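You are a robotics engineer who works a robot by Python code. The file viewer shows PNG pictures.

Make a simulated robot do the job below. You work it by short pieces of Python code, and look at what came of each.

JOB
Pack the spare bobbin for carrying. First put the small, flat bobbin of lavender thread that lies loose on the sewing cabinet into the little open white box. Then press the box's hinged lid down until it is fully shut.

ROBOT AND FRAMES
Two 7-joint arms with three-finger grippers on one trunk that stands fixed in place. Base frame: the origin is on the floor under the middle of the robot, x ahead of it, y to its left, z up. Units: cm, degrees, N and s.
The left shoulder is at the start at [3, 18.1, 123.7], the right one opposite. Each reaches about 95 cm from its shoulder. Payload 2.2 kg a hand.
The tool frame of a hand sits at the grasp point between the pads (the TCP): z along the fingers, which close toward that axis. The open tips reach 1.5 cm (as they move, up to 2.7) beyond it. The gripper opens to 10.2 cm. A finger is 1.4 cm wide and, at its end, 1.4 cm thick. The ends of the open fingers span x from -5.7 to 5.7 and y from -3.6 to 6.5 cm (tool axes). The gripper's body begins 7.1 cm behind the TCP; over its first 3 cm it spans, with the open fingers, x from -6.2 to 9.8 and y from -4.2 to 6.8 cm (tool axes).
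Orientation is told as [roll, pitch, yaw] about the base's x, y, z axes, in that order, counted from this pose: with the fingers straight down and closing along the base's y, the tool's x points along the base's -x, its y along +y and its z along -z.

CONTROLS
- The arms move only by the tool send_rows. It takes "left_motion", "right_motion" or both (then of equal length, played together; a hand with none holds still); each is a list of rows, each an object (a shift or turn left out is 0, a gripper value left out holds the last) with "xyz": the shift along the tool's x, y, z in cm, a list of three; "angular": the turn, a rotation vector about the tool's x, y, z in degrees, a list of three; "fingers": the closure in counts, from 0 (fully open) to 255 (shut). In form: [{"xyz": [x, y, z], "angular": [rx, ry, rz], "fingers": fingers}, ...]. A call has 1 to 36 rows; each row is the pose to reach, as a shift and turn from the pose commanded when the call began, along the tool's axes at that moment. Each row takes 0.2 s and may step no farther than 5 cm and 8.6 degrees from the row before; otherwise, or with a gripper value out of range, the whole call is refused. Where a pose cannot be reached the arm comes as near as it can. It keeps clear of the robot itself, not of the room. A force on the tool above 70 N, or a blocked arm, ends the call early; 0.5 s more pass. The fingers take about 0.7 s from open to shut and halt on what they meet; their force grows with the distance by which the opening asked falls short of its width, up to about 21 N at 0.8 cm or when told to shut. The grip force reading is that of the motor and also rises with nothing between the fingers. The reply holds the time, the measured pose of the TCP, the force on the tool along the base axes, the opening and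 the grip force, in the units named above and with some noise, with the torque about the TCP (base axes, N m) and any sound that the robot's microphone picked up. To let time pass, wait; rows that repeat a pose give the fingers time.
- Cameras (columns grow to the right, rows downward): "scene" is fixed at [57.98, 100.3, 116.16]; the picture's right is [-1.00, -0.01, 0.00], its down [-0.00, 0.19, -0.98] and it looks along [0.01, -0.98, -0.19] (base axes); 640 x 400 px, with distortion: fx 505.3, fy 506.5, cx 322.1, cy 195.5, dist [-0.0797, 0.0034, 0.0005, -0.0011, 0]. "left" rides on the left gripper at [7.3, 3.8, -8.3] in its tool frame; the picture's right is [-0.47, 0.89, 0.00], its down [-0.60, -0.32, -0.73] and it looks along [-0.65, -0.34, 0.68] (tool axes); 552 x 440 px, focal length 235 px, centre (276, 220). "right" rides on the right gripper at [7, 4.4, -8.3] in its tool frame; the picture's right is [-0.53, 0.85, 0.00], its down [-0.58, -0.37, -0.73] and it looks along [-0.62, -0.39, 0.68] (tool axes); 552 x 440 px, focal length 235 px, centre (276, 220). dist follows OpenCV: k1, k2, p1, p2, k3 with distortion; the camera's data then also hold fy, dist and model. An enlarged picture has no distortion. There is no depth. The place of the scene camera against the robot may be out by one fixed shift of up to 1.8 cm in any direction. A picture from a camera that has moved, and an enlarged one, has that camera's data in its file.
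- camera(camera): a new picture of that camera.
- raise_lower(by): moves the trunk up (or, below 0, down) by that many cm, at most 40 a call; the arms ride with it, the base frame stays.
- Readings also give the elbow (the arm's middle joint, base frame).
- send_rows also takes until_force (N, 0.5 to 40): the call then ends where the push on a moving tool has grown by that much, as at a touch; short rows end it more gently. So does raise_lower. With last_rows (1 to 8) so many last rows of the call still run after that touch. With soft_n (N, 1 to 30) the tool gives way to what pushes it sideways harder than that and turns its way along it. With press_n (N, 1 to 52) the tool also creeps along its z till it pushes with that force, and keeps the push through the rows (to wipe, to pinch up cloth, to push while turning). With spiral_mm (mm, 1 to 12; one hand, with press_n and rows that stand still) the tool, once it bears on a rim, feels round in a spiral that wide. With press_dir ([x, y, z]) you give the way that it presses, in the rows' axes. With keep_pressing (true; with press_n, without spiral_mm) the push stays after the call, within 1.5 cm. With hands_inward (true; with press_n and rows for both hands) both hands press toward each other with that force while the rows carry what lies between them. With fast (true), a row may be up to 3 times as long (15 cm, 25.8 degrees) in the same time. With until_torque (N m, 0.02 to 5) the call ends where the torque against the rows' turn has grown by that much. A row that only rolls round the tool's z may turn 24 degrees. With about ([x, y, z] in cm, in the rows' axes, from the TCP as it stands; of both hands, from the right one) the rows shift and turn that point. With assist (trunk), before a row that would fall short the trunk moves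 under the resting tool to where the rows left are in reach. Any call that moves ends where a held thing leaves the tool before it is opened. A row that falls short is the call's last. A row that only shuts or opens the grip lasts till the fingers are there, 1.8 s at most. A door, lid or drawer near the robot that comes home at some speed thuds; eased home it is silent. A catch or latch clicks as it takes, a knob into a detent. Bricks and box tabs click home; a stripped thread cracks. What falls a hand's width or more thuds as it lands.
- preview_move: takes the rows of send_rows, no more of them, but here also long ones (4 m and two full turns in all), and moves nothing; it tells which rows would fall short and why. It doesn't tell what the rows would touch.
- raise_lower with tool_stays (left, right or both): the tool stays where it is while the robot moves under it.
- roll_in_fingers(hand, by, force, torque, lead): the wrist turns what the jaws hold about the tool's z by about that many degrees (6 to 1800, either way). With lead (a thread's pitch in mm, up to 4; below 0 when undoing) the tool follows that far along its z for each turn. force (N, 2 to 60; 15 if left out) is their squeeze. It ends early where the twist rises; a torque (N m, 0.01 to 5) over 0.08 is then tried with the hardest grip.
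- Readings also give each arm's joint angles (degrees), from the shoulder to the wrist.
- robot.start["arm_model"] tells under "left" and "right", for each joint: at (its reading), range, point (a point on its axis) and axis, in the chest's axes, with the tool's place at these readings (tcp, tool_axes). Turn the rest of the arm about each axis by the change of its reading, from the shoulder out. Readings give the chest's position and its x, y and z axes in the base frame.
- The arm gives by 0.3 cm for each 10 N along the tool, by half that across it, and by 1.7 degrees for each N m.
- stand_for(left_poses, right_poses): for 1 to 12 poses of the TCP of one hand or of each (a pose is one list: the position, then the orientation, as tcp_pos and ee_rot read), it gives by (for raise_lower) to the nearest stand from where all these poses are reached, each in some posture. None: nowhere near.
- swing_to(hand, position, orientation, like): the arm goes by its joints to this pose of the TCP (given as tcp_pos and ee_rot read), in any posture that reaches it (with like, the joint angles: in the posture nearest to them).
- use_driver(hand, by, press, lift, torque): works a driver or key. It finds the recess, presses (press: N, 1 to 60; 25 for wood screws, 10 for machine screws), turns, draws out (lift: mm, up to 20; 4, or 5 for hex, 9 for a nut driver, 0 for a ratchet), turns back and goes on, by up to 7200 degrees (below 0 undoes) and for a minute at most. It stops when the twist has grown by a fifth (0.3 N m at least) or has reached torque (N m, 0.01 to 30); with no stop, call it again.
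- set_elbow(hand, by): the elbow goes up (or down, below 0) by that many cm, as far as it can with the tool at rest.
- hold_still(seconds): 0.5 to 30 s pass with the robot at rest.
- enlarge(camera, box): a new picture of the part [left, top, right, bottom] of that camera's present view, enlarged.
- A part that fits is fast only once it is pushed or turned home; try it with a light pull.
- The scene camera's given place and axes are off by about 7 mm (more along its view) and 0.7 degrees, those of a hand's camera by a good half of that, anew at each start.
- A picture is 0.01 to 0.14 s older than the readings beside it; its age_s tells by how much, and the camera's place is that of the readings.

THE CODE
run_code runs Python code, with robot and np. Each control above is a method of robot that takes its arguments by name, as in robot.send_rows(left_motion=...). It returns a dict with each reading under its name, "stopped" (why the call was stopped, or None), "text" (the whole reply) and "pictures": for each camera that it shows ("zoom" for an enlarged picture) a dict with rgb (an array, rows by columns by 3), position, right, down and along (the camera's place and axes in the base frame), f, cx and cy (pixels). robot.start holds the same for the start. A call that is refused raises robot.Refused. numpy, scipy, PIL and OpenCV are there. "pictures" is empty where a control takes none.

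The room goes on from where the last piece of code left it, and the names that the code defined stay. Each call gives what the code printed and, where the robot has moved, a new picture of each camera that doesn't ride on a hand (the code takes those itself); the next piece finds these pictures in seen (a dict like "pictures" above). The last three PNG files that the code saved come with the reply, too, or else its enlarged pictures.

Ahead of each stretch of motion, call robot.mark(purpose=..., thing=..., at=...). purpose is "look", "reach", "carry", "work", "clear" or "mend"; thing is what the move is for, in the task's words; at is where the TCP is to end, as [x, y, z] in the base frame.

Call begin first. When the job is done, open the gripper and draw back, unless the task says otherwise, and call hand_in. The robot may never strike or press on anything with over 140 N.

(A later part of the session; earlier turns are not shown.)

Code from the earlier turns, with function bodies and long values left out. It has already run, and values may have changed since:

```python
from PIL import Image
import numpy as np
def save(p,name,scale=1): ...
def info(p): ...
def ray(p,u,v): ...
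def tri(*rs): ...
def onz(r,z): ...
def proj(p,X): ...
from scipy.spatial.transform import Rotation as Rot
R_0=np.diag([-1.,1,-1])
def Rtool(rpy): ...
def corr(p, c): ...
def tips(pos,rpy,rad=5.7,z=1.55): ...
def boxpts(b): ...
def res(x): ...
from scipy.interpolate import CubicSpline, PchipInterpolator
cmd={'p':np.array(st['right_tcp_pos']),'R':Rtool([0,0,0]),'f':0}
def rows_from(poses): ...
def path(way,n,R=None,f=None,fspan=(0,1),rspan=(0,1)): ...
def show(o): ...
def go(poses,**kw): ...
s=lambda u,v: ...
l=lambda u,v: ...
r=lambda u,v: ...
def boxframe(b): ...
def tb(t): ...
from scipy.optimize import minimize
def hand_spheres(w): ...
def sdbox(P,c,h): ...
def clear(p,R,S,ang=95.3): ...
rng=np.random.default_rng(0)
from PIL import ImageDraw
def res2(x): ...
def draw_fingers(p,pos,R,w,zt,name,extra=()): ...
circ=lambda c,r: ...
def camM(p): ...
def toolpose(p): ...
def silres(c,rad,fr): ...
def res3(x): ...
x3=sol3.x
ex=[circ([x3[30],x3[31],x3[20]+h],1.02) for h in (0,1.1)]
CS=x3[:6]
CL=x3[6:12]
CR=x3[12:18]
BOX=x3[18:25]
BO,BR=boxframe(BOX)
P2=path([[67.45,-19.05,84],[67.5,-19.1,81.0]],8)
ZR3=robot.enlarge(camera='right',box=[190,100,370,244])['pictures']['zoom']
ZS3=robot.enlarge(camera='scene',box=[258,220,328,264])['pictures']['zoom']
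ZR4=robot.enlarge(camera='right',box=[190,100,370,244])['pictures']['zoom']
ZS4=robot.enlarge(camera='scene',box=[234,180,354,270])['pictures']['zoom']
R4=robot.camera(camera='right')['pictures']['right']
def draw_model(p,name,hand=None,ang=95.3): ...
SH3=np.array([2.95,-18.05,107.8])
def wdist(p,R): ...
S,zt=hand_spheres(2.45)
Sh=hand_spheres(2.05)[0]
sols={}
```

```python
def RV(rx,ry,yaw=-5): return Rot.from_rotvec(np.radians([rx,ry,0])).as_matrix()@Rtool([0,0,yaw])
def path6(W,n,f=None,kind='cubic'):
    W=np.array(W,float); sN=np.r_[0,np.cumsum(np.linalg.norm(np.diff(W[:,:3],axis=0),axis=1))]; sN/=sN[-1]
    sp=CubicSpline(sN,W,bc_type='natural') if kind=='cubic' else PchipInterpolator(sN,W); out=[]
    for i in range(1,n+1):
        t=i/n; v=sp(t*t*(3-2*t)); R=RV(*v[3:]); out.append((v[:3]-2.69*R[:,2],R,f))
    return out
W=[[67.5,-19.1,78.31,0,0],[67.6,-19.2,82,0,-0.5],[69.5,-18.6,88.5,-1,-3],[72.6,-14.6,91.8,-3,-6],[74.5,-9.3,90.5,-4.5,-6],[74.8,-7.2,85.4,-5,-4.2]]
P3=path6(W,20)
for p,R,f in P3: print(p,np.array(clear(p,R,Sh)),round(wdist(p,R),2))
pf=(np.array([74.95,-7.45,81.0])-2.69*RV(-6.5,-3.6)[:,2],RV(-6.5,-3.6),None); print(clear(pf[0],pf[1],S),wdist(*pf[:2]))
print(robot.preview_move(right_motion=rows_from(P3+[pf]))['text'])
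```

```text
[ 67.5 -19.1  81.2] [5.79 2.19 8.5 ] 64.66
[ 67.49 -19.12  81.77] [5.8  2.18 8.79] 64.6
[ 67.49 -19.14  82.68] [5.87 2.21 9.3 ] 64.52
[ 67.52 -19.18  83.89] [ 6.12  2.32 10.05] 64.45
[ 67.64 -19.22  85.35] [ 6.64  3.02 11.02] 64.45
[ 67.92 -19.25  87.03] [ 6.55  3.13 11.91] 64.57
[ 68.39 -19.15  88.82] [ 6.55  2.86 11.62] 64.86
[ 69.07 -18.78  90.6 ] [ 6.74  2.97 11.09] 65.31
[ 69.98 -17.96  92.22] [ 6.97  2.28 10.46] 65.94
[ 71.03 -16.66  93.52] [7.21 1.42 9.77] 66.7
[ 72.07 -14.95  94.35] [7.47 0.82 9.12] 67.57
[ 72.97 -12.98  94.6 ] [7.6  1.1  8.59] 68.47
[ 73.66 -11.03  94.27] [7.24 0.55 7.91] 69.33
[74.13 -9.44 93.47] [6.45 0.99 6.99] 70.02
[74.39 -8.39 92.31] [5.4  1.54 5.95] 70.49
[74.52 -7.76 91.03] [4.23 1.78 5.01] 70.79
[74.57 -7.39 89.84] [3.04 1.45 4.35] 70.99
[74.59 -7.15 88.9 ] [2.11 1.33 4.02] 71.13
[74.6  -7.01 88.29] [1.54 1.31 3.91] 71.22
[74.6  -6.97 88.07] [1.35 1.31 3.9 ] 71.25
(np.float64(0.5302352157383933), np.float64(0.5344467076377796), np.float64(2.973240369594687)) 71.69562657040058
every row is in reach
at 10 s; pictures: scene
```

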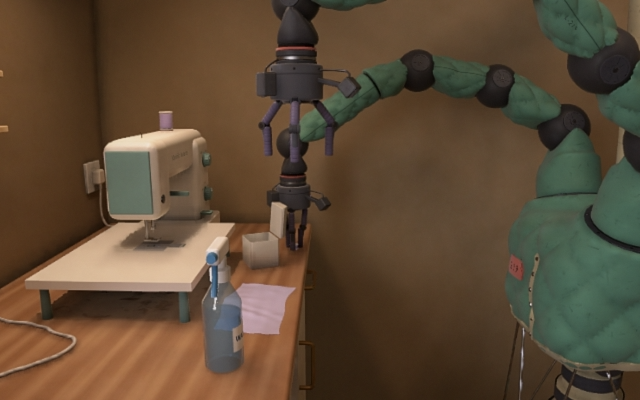

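```python
W=[[67.5,-19.1,78.31,0,0],[67.6,-19.2,82,0,-0.5],[69.5,-18.7,89.5,-1,-3],[73.0,-14.6,93.2,-3,-6.5],[75.0,-9.1,91.7,-4.5,-7],[74.8,-7.2,85.4,-5,-4.2]]
P3=path6(W,20)
cl=[min(clear(p,R,Sh)) for p,R,f in path6(W,80)]; wd=[wdist(p,R) for p,R,f in P3]
print(np.array(cl[::4]),min(cl),max(wd))
assert min(cl)>1.2 and max(wd)<71.6
robot.mark(purpose='carry',thing='bobbin of lavender thread',at=pf[0].round(1).tolist())
o5=go(P3); print(P3[-1][0],Rot.from_matrix(P3[-1][1]@R_0).as_euler('xyz',degrees=True),o5['chest position'])
R5=robot.camera(camera='right')['pictures']['right']; print(toolpose(R5)[0])
ZS5=robot.enlarge(camera='scene',box=[200,170,340,272])['pictures']['zoom']
ZL5=robot.enlarge(camera='left',box=[105,155,225,251])['pictures']['zoom']
draw_model(corr(R5,CR),'a.png'); draw_fingers(corr(ZS5,CS),*toolpose(R5),2.05,2.68,'b.png'); draw_fingers(corr(ZL5,CL),*toolpose(R5),2.05,2.68,'c.png')
```

```text
[2.17 2.19 2.21 2.21 2.57 3.19 3.12 3.18 3.06 2.23 2.13 2.33 2.12 1.87
 1.99 2.25 2.22 1.65 1.42 1.33] 1.3101863043089474 71.25473496084004
{'t': 15.4, 'stopped': None, 'right_tcp_pos': [74.71, -7.06, 87.9], 'right_ee_rot': [-4.7, -4.8, -4.7], 'right_contact_force': [0.3, 0.7, 0.9], 'right_torque': [-0.01, 0.02, 0.01], 'right_gripper_width': 1.73, 'right_grasp_force': 10.8, 'right_joint angles': [-11.0, 73.4, 0.7, 35.7, -26.8, 72.2, 23.8]}
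{"right joints allow a turn about the tool's z of": [150.0, -190.0]}
[74.6  -6.97 88.07] [-4.62 -4.61 -4.81] [0.51, 0.15, 107.68]
[74.67 -6.84 87.96]
at 15 s; pictures: scene, a.png, b.png, c.png
```

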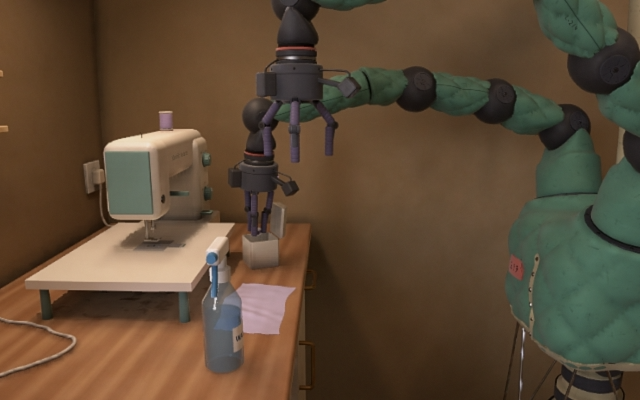

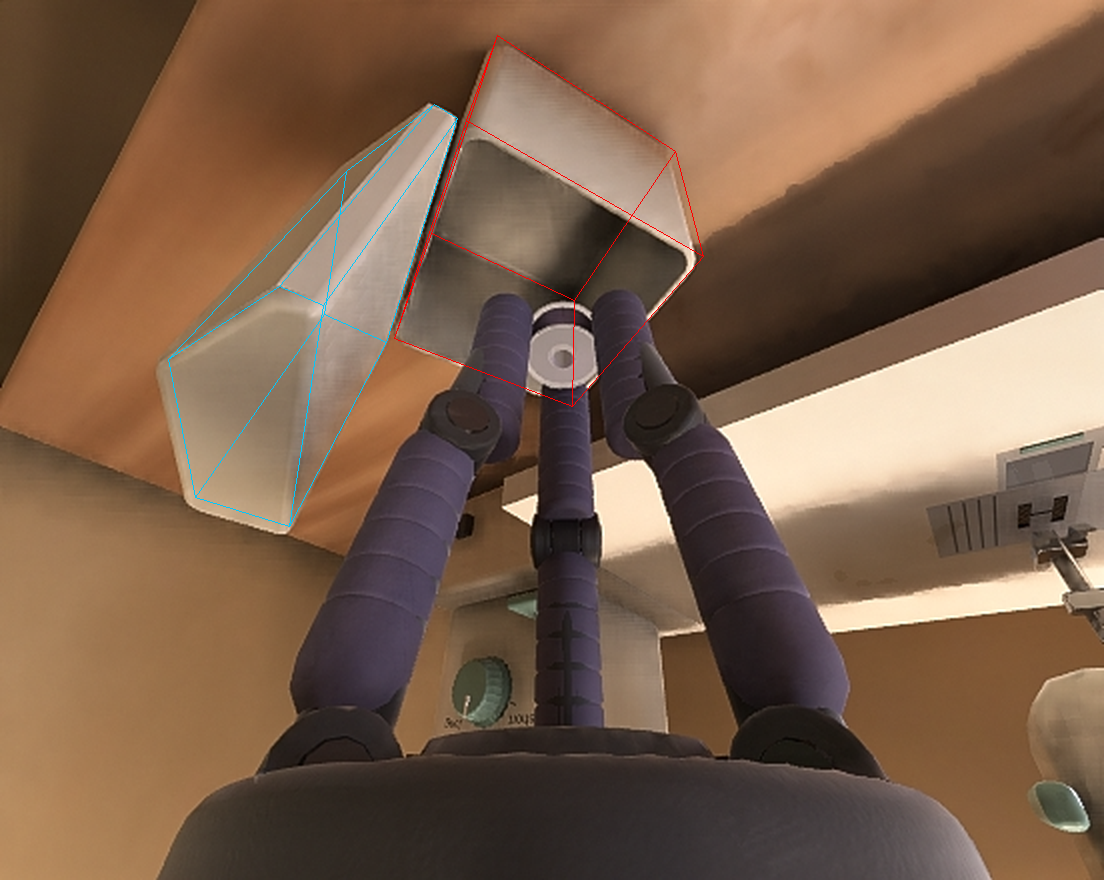

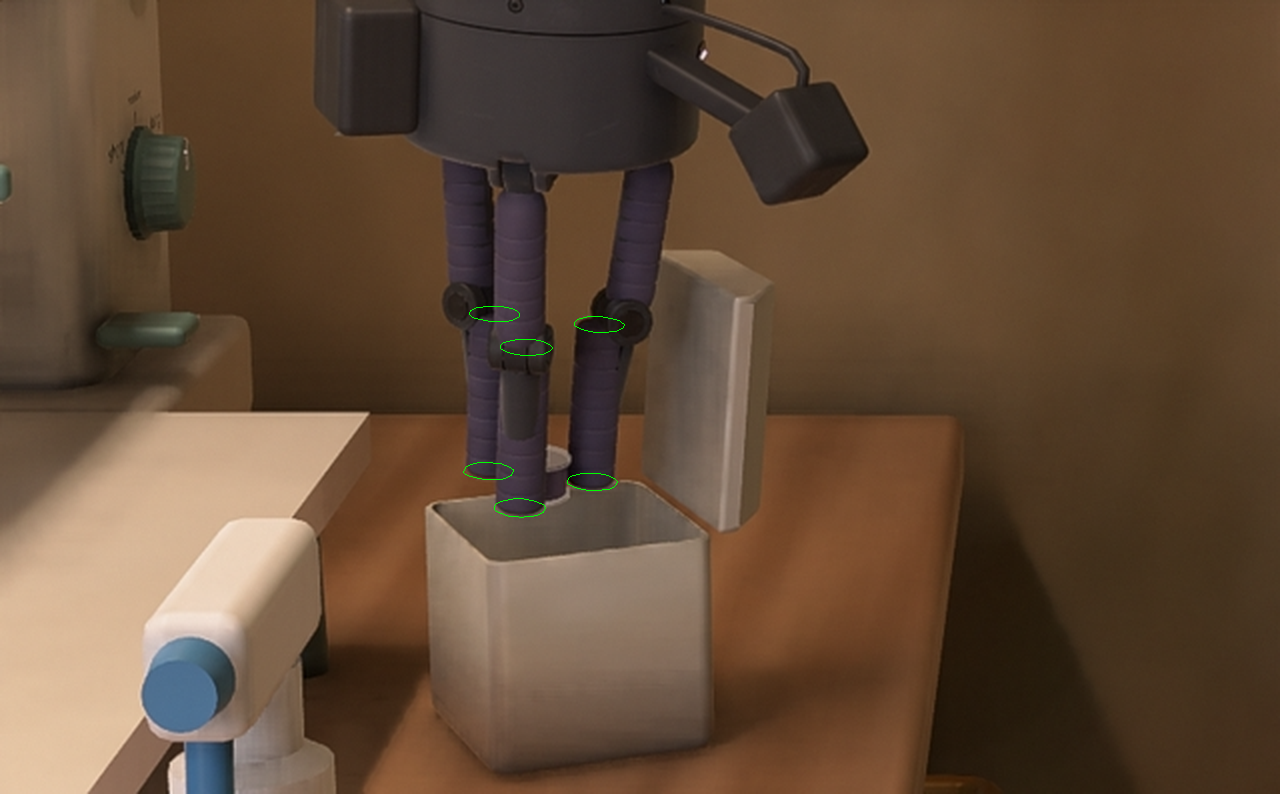

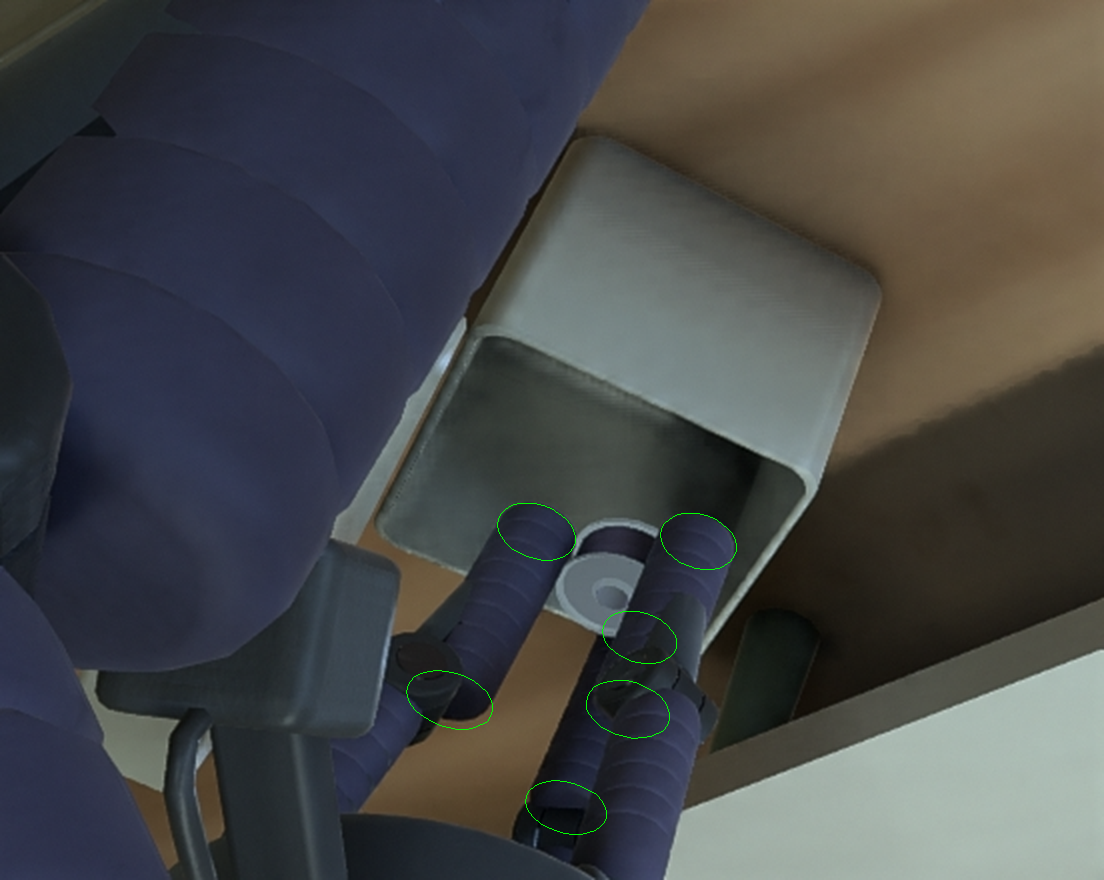

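```python
W=[[74.8,-7.2,85.4,-5,-4.2],[74.9,-7.45,80.9,-6.2,-3.6]]
P4=path6(W,8); print([np.array(clear(p+[0.06,0,-0.12],R,Sh))[:2].round(2).tolist() for p,R,f in P4])
o6=go(P4,until_force=3)
R6=robot.camera(camera='right')['pictures']['right']; print(toolpose(R6)[0],clear(*toolpose(R6),S))
ZS6=robot.enlarge(camera='scene',box=[200,170,340,272])['pictures']['zoom']
ZL6=robot.enlarge(camera='left',box=[105,155,225,251])['pictures']['zoom']
save(R6,'a.png',2); save(ZS6,'b.png',2); save(ZL6,'c.png',2)
```

```text
[[1.07, 1.32], [0.74, 1.26], [0.61, 1.19], [0.62, 1.11], [0.62, 1.04], [0.62, 0.68], [0.62, 0.51], [0.61, 0.5]]
{'t': 17.9, 'stopped': None, 'right_tcp_pos': [74.73, -7.2, 83.56], 'right_ee_rot': [-5.6, -4.2, -4.6], 'right_contact_force': [0.4, -0.4, 0.0], 'right_torque': [-0.03, 0.02, -0.01], 'right_gripper_width': 1.73, 'right_grasp_force': 11.2, 'right_joint angles': [-9.8, 78.0, 0.9, 33.1, -28.0, 70.8, 24.0]}
{"right joints allow a turn about the tool's z of": [150.0, -190.0]}
[74.75 -7.21 83.4 ] (np.float64(0.48131325097756905), np.float64(0.4268259457413024), np.float64(2.973698561084465))
at 18 s; pictures: scene, a.png, b.png, c.png
```

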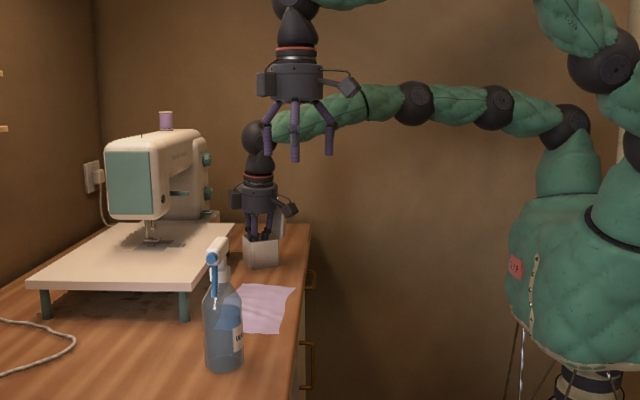

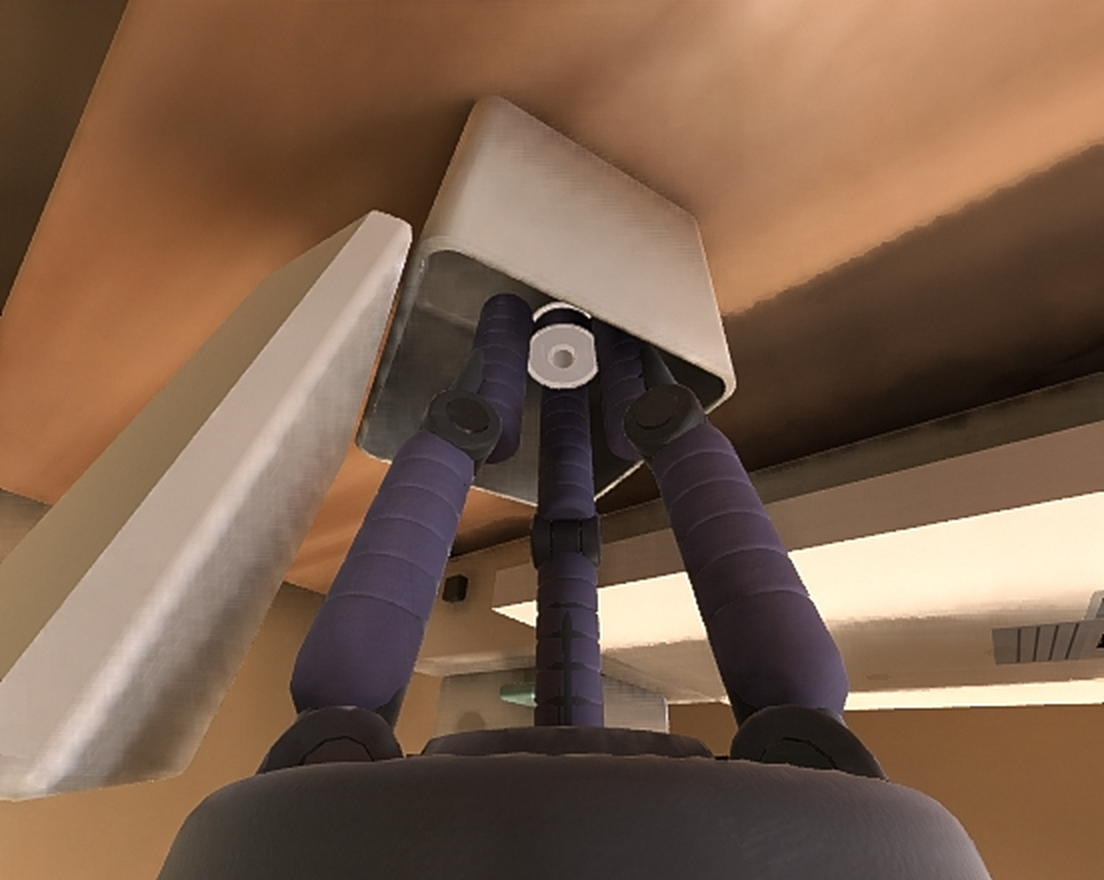

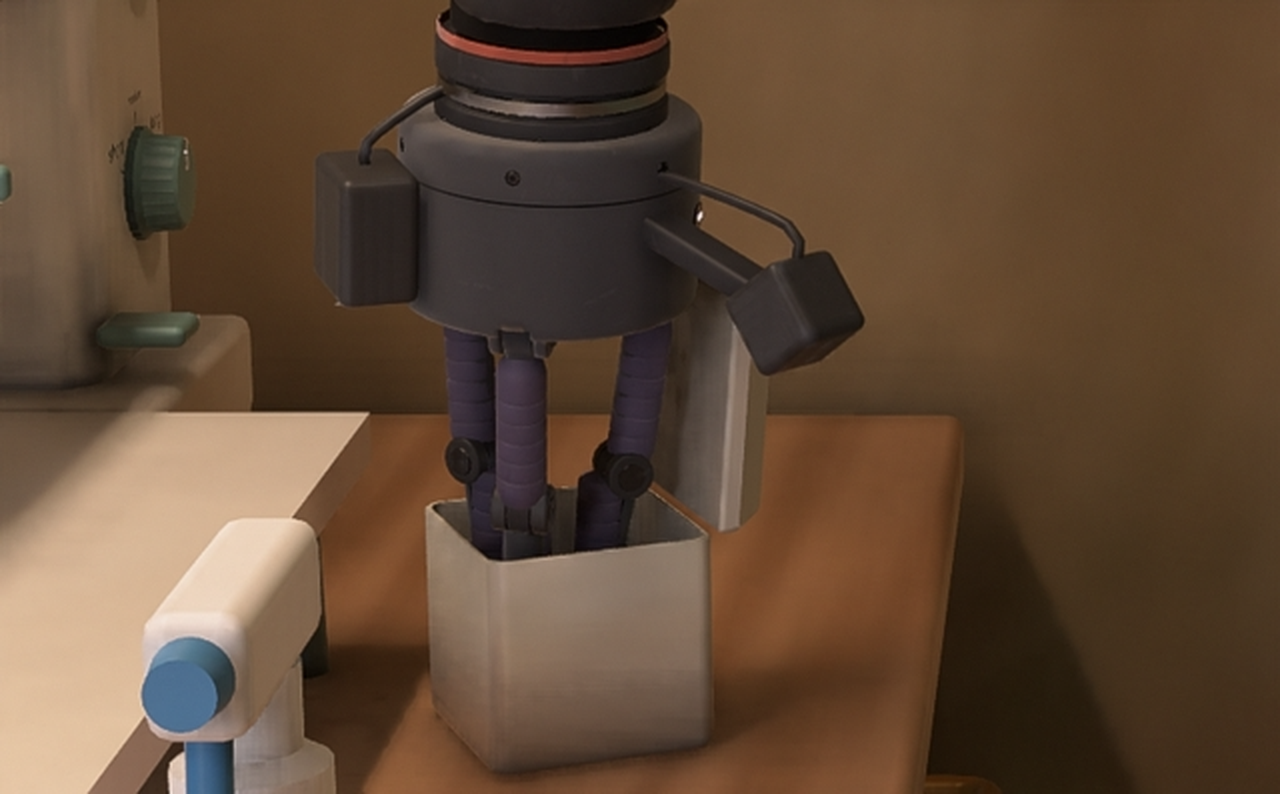

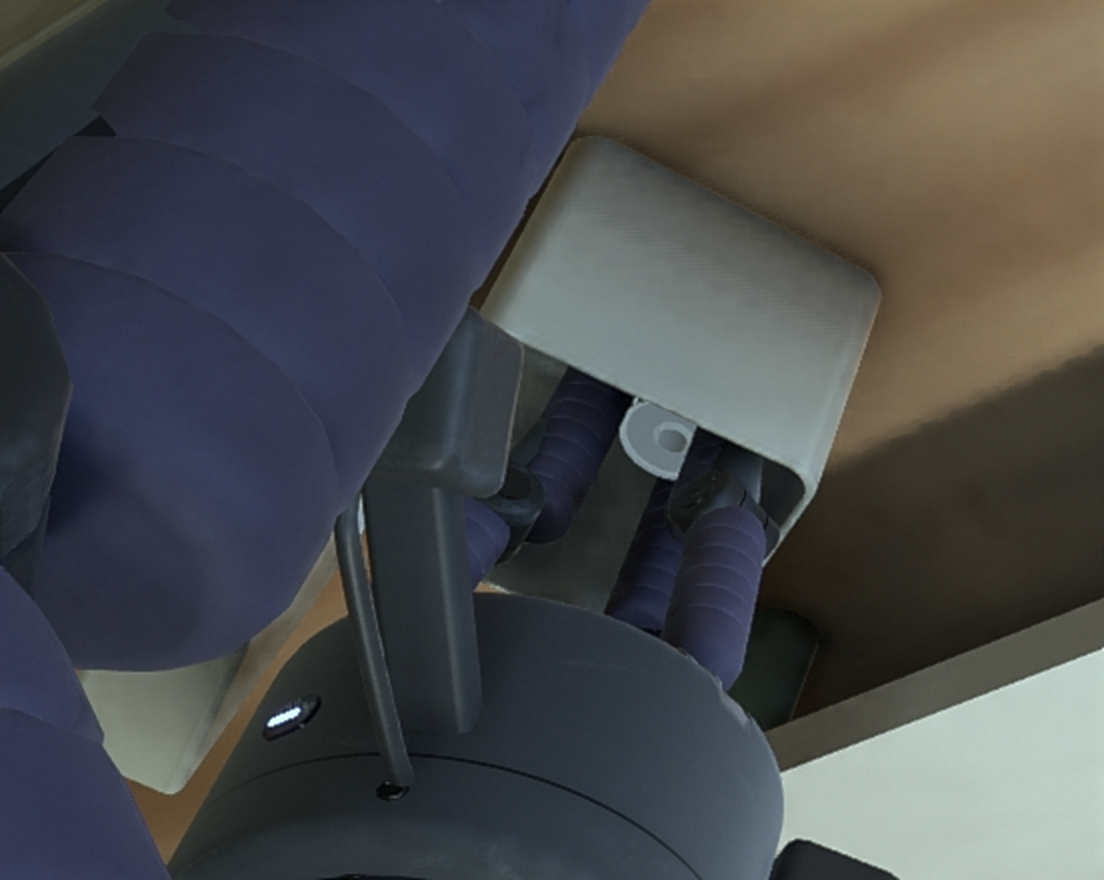

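```python
robot.mark(purpose='clear',thing='bobbin of lavender thread',at=[74.3,-7.5,92.5])
o7=go([(cmd['p'],cmd['R'],191),(cmd['p'],cmd['R'],191)]); print([l_ for l_ in o7['text'].split('\n') if 'sound' in l_ or 'hear' in l_])
R7=robot.camera(camera='right')['pictures']['right']; save(R7,'a.png',2)
```

```text
{'t': 18.8, 'stopped': None, 'right_tcp_pos': [74.72, -7.17, 83.35], 'right_ee_rot': [-5.8, -4.1, -4.5], 'right_contact_force': [-0.6, 0.2, -0.2], 'right_torque': [-0.01, -0.03, -0.01], 'right_gripper_width': 2.34, 'right_grasp_force': 0.1, 'right_joint angles': [-9.9, 78.0, 1.0, 33.2, -28.1, 70.8, 24.1]}
{'left_mean force': [-0.22, 0.06, -0.27], 'right_mean force': [0.41, 0.1, -0.04], "right joints allow a turn about the tool's z of": [150.0, -190.0]}
[]
at 19 s; pictures: scene, a.png
```

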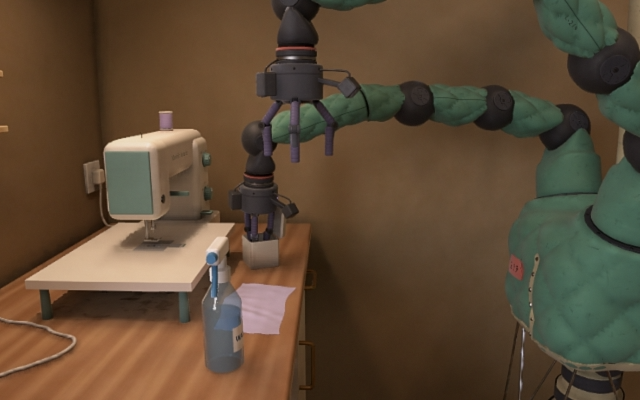

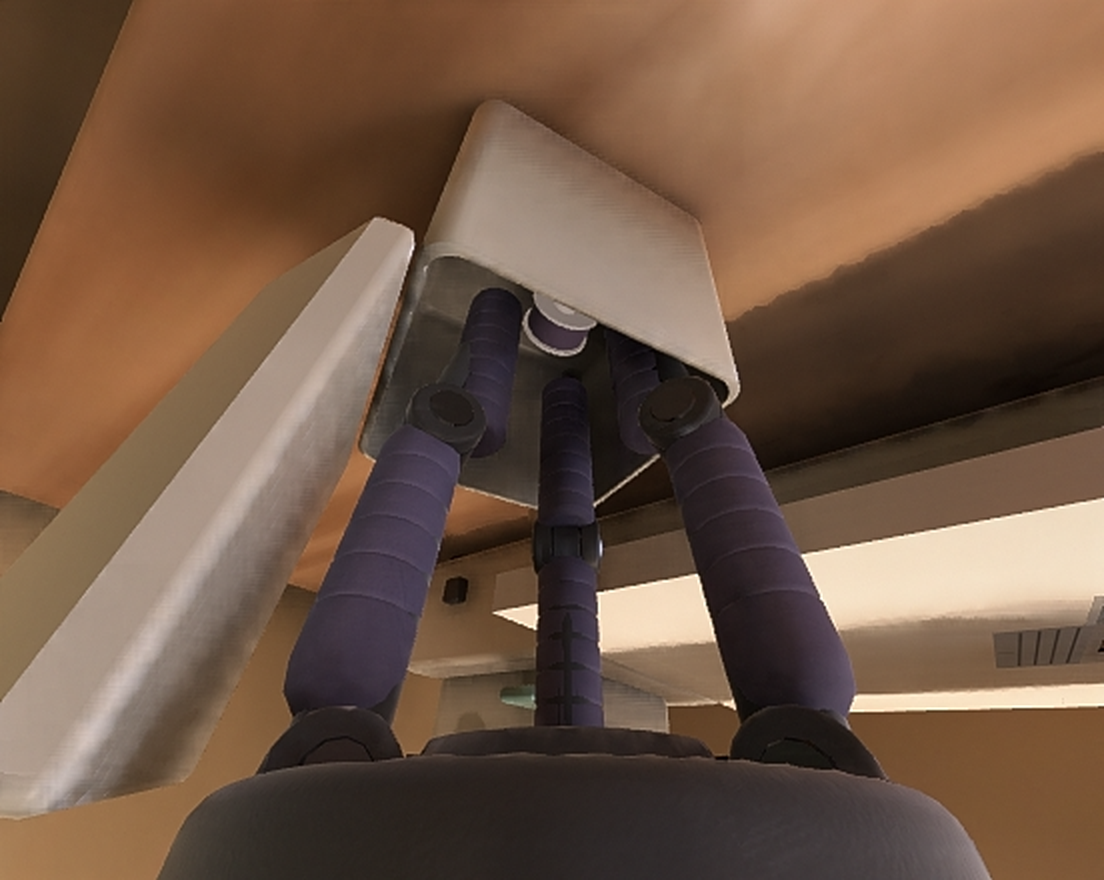

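```python
W=[[74.9,-7.45,80.9,-6.2,-3.6],[74.8,-7.25,85.4,-5,-4.5],[74.3,-8.0,91.0,-2,-6]]
P5=path6(W,10)
P5=[(p,R,191 if (p+2.69*R[:,2])[2]<85 else 245) for p,R,f in P5]
print([round(float(min(clear(p,R,hand_spheres(2.55)[0]))),2) for p,R,f in P5],max(wdist(p,R) for p,R,f in P5))
robot.mark(purpose='clear',thing='bobbin of lavender thread',at=P5[-1][0].round(1).tolist())
o8=go(P5)
R8=robot.camera(camera='right')['pictures']['right']; draw_model(corr(R8,CR),'a.png')
ZR8=robot.enlarge(camera='right',box=[190,40,390,200])['pictures']['zoom']; save(ZR8,'b.png',2)
ZS8=robot.enlarge(camera='scene',box=[200,170,340,272])['pictures']['zoom']; draw_model(corr(ZS8,CS),'c.png')
```

```text
[0.51, 0.52, 0.51, 0.59, 1.04, 1.31, 1.52, 1.43, 1.37, 1.34] 71.5917302813712
{'t': 21.4, 'stopped': None, 'right_tcp_pos': [74.0, -8.03, 93.53], 'right_ee_rot': [-1.5, -5.9, -4.9], 'right_contact_force': [-0.3, -0.2, 0.9], 'right_torque': [-0.01, 0.02, 0.01], 'right_gripper_width': 0.08, 'right_grasp_force': 0.2, 'right_joint angles': [-11.1, 64.0, 2.5, 42.2, -24.2, 71.0, 23.0]}
{"right joints allow a turn about the tool's z of": [150.0, -190.0]}
at 21 s; pictures: scene, a.png, b.png, c.png
```

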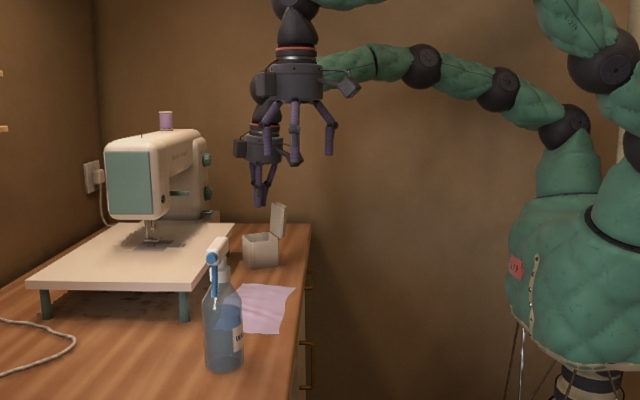

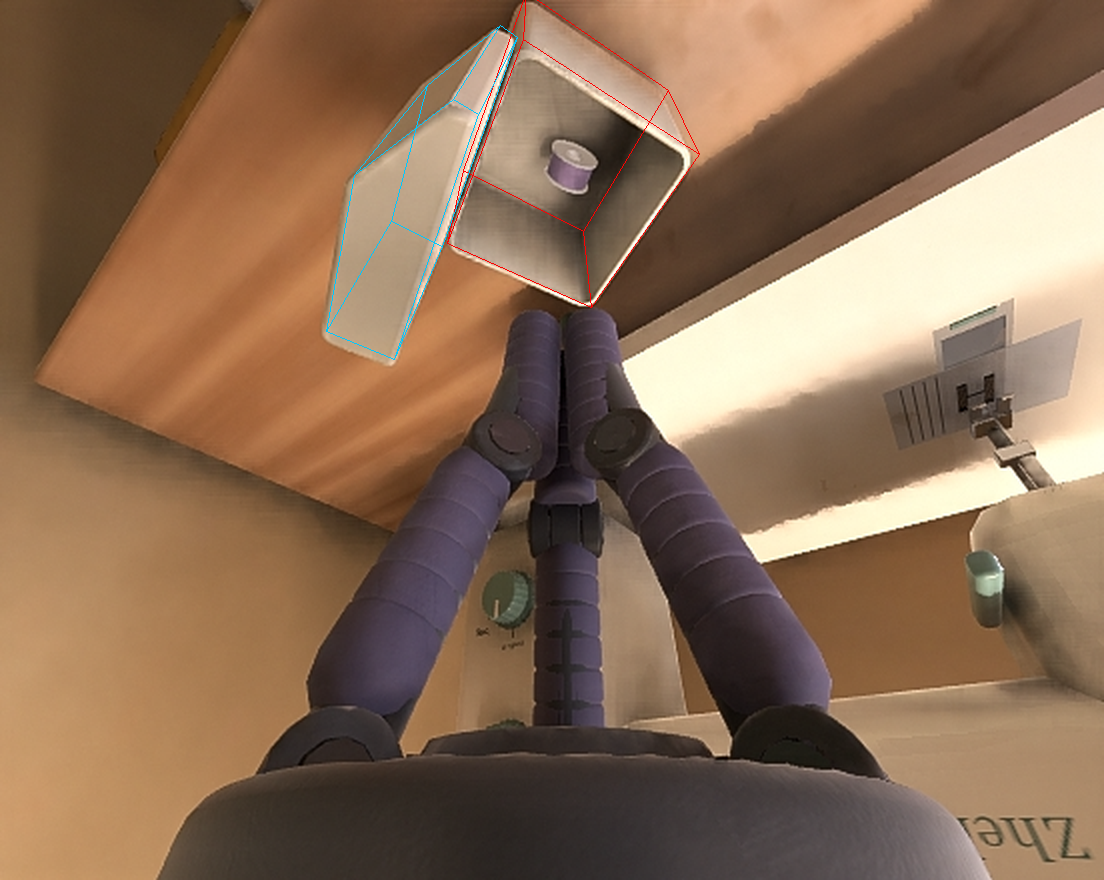

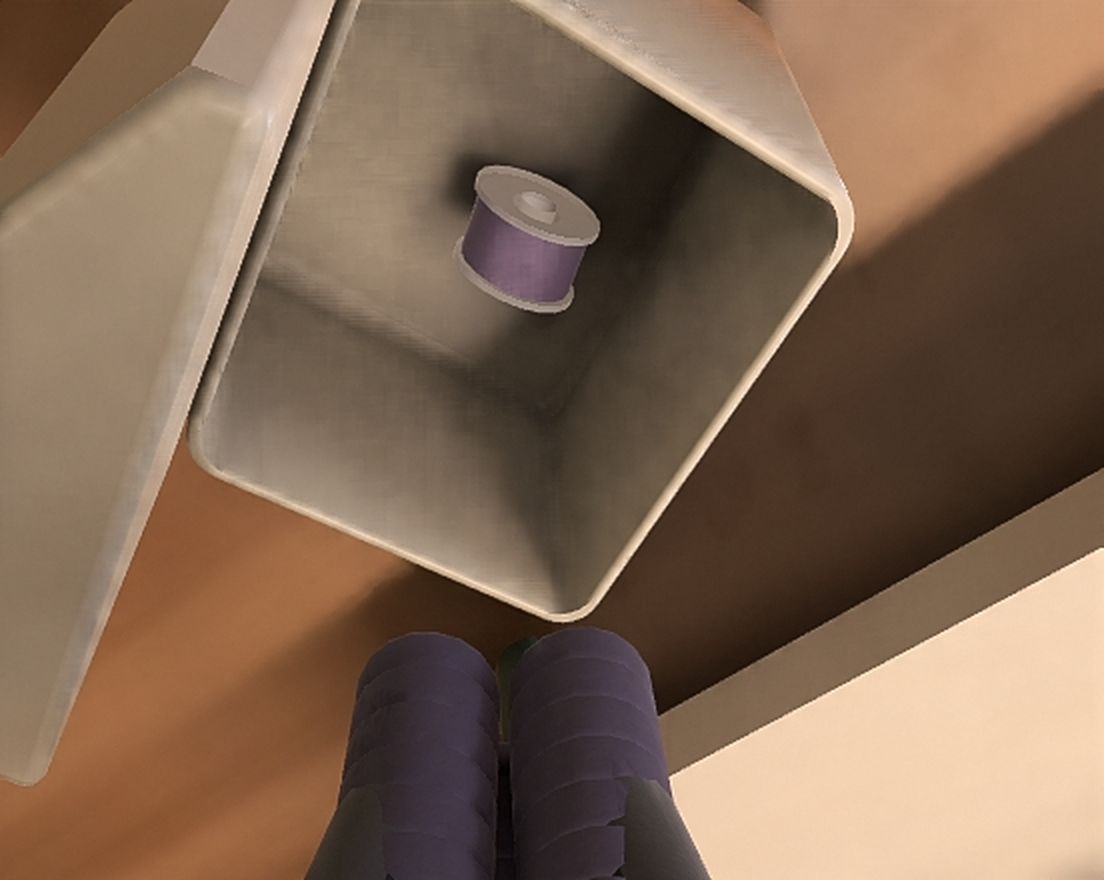

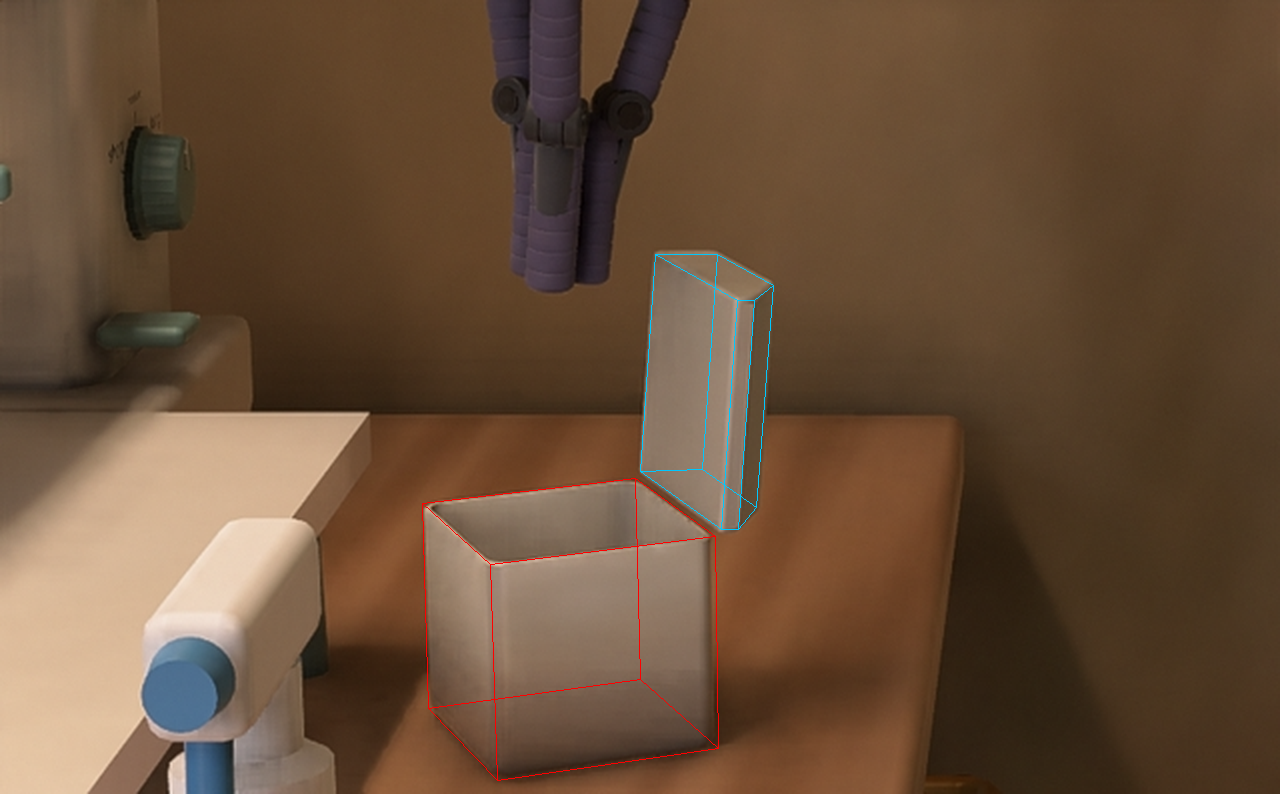

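```python
Sc_,ztc=hand_spheres(0.4); print(ztc)
E2=-0.6
def bpose(e1,z,th,e2=E2):
    R=RV(*(-th*BR[:2,1])); return BO+BR@np.array([e1,e2,z])-ztc*R[:,2],R
def lidpose(t,th,u=5.6,v=1.95):
    a=np.radians(t); b=np.radians(th)
    c=np.array([-3.38,6.25])+u*np.array([np.cos(a),np.sin(a)])+v*np.array([-np.sin(a),np.cos(a)])-1.1*np.array([np.cos(b),np.sin(b)])
    return bpose(c[0],c[1],th)
def Wof(p,R,th): return list(p+2.69*R[:,2])+list(-th*BR[:2,1])
pa,Ra=lidpose(95.3,13,v=2.7)
W=[[74.3,-8.0,91.0,-2,-6],Wof(*bpose(-1.8,14.3,8),8),Wof(*bpose(-5,15.0,11),11),Wof(*bpose(-8.0,14.0,13),13),Wof(pa,Ra,13)]
P6=path6(W,13)
cl=[min(clear(p,R,Sc_)) for p,R,f in path6(W,52)]; print(np.array(cl[::3]),min(cl))
TH=lambda t: 5+8*min(t,95)/95
for t in (95.3,80,60,40,20,10,5,0):
    p,R=lidpose(t,TH(t)); print(t,p,np.array(clear(p,R,Sc_,t)),round(wdist(p,R),2))
assert min(cl)>0.6
robot.mark(purpose='reach',thing="box's hinged lid",at=pa.round(1).tolist())
o9=go(P6)
robot.mark(purpose='work',thing="box's hinged lid",at=lidpose(0,5)[0].round(1).tolist())
P7=[(*lidpose(t,TH(t)),None) for t in (96,92,88,84,80,76,73)]
o10=go(P7,until_force=4)
R10=robot.camera(camera='right')['pictures']['right']; draw_model(corr(R10,CR),'a.png',ang=73)
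ZS10=robot.enlarge(camera='scene',box=[200,170,340,272])['pictures']['zoom']; draw_model(corr(ZS10,CS),'c.png',ang=73)
```

```text
2.518078893226501
[2.42 2.29 2.04 1.73 1.49 1.43 1.65 1.9  2.05 2.19 2.18 2.01 1.71 1.3
 0.97 0.85 0.76 0.73] 0.7293203842948168
95.3 [ 67.52 -11.25  91.9 ] [ 6.11 -0.02 12.11] 60.42
80 [ 68.93 -10.59  92.39] [ 6.04  0.02 11.01] 62.4
60 [70.86 -9.69 92.41] [5.65 0.06 9.33] 65.03
40 [72.66 -8.85 91.72] [4.82 0.07 7.45] 67.47
20 [74.14 -8.16 90.41] [3.94 0.04 5.56] 69.54
10 [74.7  -7.9  89.58] [3.2  0.02 4.74] 70.39
5 [74.93 -7.8  89.13] [ 2.77 -0.01  4.4 ] 70.76
0 [75.11 -7.71 88.66] [ 2.25 -0.2   4.12] 71.09
{'t': 24.5, 'stopped': None, 'right_tcp_pos': [66.77, -11.56, 91.73], 'right_ee_rot': [6.3, -11.0, -5.5], 'right_contact_force': [0.0, -0.9, 0.5], 'right_torque': [-0.02, -0.05, 0.03], 'right_gripper_width': 0.08, 'right_grasp_force': 0.0, 'right_joint angles': [-6.2, 38.3, 16.3, 72.2, -22.3, 44.8, 23.8]}
{"right joints allow a turn about the tool's z of": [150.0, -190.0]}
{'t': 26.4, 'stopped': None, 'right_tcp_pos': [69.59, -10.24, 92.4], 'right_ee_rot': [5.7, -9.4, -5.4], 'right_contact_force': [-0.2, 0.8, -0.4], 'right_torque': [-0.01, 0.02, -0.01], 'right_gripper_width': 0.08, 'right_grasp_force': 0.1, 'right_joint angles': [-7.5, 45.3, 12.7, 63.7, -20.7, 51.8, 22.6]}
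{"right joints allow a turn about the tool's z of": [150.0, -190.0]}
at 26 s; pictures: scene, a.png, c.png
```

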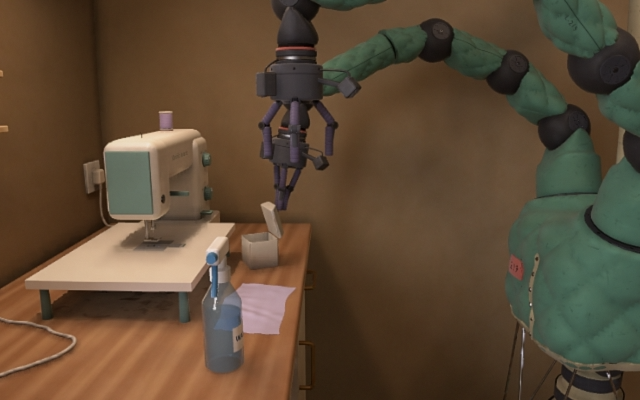

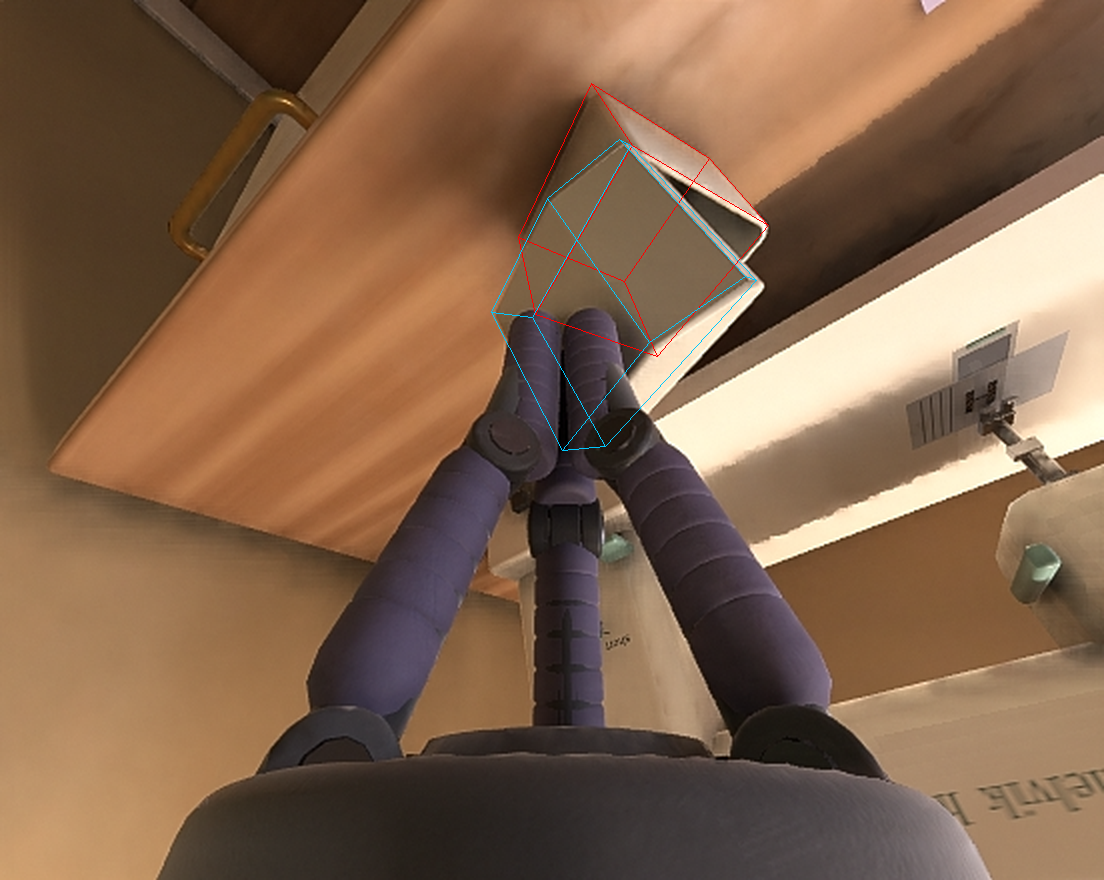

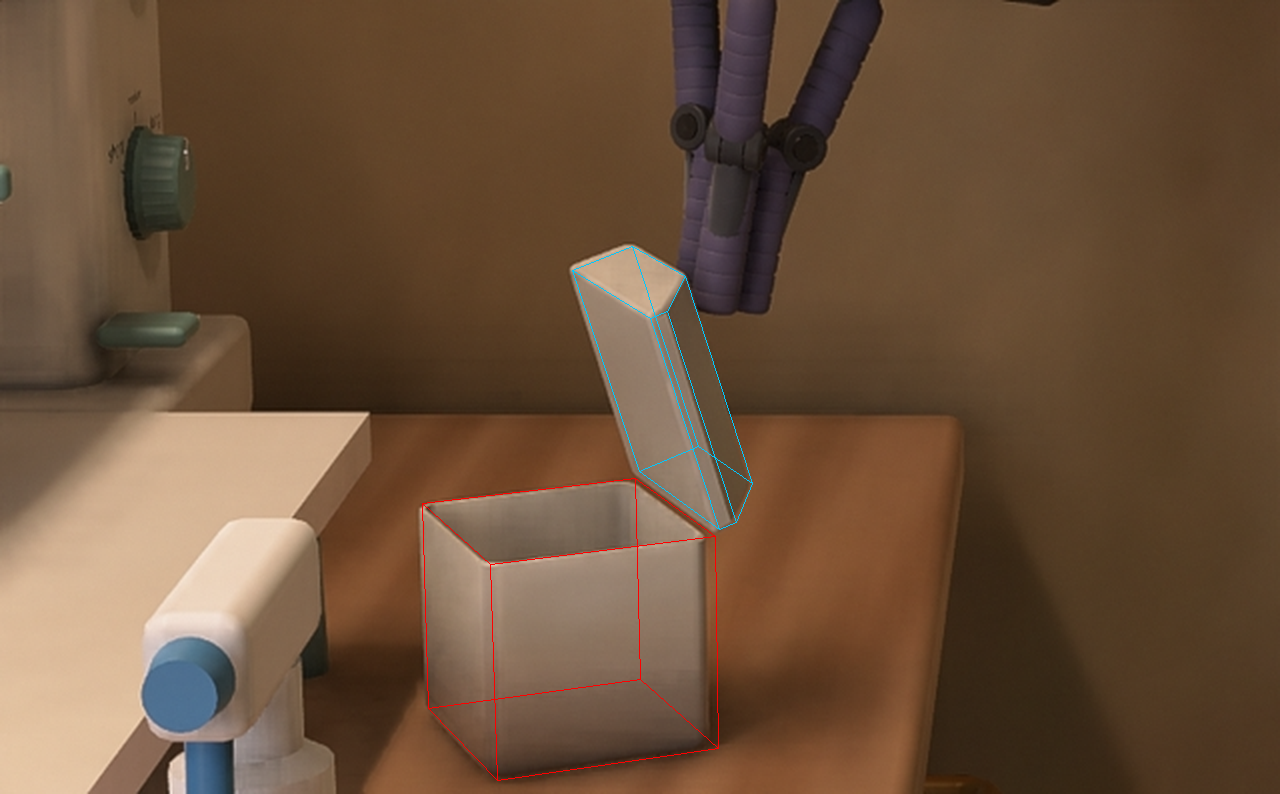

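```python
import cv2
def shift(A,B,box):
    x0,y0,x1,y1=[int(q/2) for q in box]
    a=cv2.resize(A['rgb'][y0:y1,x0:x1],None,fx=4,fy=4,interpolation=cv2.INTER_CUBIC); b=cv2.resize(B['rgb'][y0-12:y1+6,x0-12:x1+12],None,fx=4,fy=4,interpolation=cv2.INTER_CUBIC)
    m=cv2.matchTemplate(b,a,cv2.TM_CCOEFF_NORMED); _,v,_,loc=cv2.minMaxLoc(m); return (np.array(loc)/4-12)*110/A['f'],round(v,2)
for n,bx in dict(D=(410,490,450,530),A=(475,540,520,580),B=(685,532,722,570),A0=(470,745,530,780),B0=(680,720,730,765),D0=(415,690,455,735)).items(): print(n,shift(ZS8,ZS10,bx))
Image.fromarray(np.hstack([ZS8['rgb'][220:397,195:385],ZS10['rgb'][220:397,195:385]])).resize((1520,708),Image.LANCZOS).save('a.png')
```

```text
D (array([-0.14,  0.01]), 0.98)
A (array([-0.15,  0.01]), 0.98)
B (array([-0.14,  0.03]), 0.97)
A0 (array([-0.15,  0.01]), 0.98)
B0 (array([-0.1 ,  0.03]), 0.99)
D0 (array([-0.1,  0.1]), 0.9)
at 26 s; pictures: a.png
```

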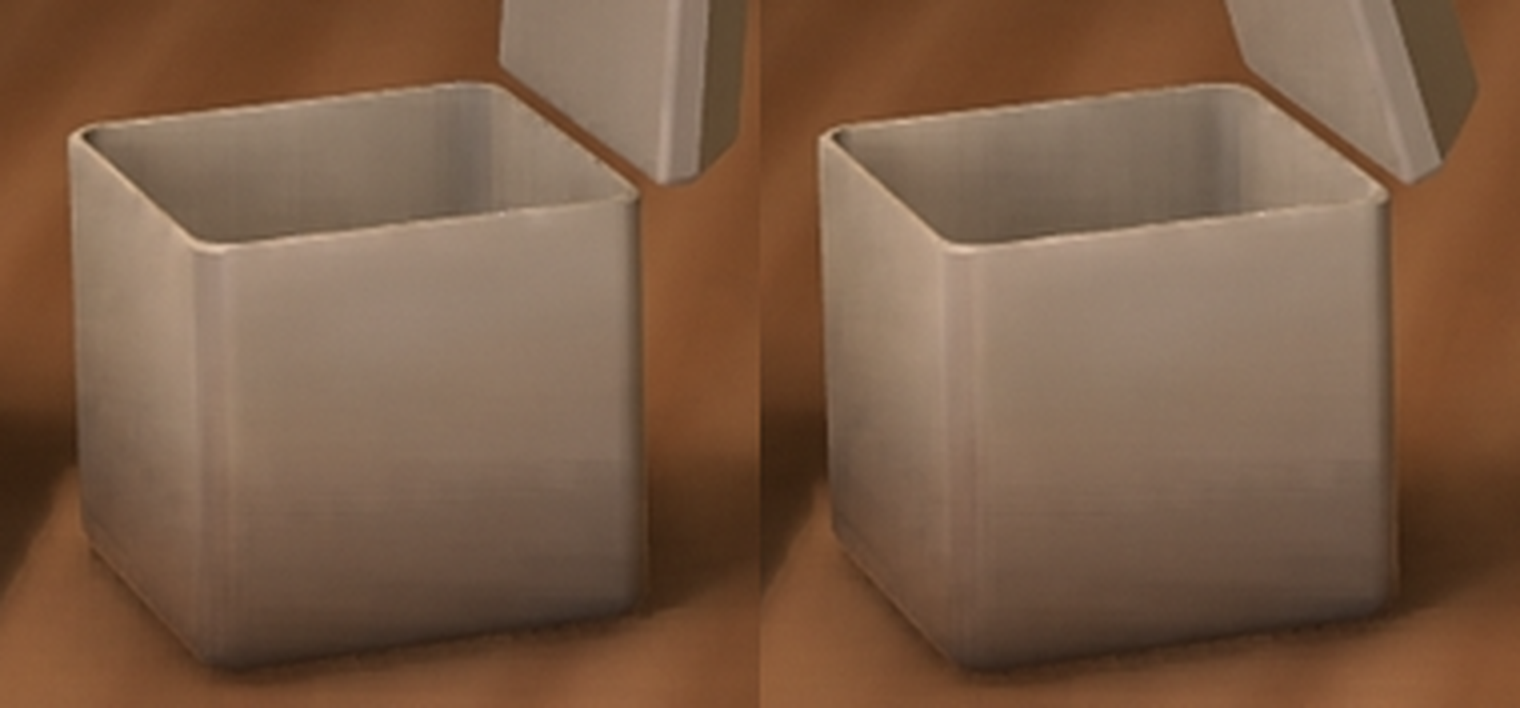

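```python
ts=np.linspace(73,9,17)[1:]
P8=[(*lidpose(t,TH(t),u=5.6+0.25*(73-t)/64),None) for t in ts]
o11=go(P8,until_force=4); print(o11['text'])
R11=robot.camera(camera='right')['pictures']['right']; save(R11,'a.png',2)
ZS11=robot.enlarge(camera='scene',box=[200,170,340,272])['pictures']['zoom']; save(ZS11,'c.png',2)
for n,bx in dict(A0=(470,745,530,780),B0=(680,720,730,765)).items(): print(n,shift(ZS8,ZS11,bx))
```

```text
{'t': 30.3, 'stopped': None, 'right_tcp_pos': [74.88, -7.8, 89.2], 'right_ee_rot': [2.7, -5.0, -5.0], 'right_contact_force': [0.5, -0.3, -0.3], 'right_torque': [-0.04, -0.02, -0.03], 'right_gripper_width': 0.08, 'right_grasp_force': 0.1, 'right_joint angles': [-8.5, 68.2, 2.7, 39.3, -19.8, 68.1, 19.6]}
{"right joints allow a turn about the tool's z of": [150.0, -190.0]}
t: 30.3
left_tcp_pos: [63.94, 19.39, 106.39]
left_ee_rot: [0.0, 0.0, 0.0]
left_contact_force: [-0.5, -0.6, 0.3]
left_torque: [0.02, -0.01, 0.0]
left_gripper_width: 9.99
left_grasp_force: 0.0
left_joint angles: [-6.0, 44.6, -11.5, 73.0, -20.5, 76.8, 11.2]
left_elbow: [29.42, 24.96, 133.88]
right_tcp_pos: [74.88, -7.8, 89.2]
right_ee_rot: [2.7, -5.0, -5.0]
right_contact_force: [0.5, -0.3, -0.3]
right_torque: [-0.04, -0.02, -0.03]
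right_gripper_width: 0.08
right_grasp_force: 0.1
right_joint angles: [-8.5, 68.2, 2.7, 39.3, -19.8, 68.1, 19.6]
right_elbow: [39.25, -16.31, 118.52]
right joints allow a turn about the tool's z of: [150.0, -190.0]
trunk travel left (down, up): [-16.2, 37.8]
chest position: [0.51, 0.14, 107.68]
chest axes: [[1.0, 0.0, -0.0044], [0.0, 1.0, -0.0005], [0.0044, 0.0005, 1.0]]
A0 (array([-0.15,  0.  ]), 0.98)
B0 (array([-0.08,  0.01]), 0.99)
at 30 s; pictures: scene, a.png, c.png
```

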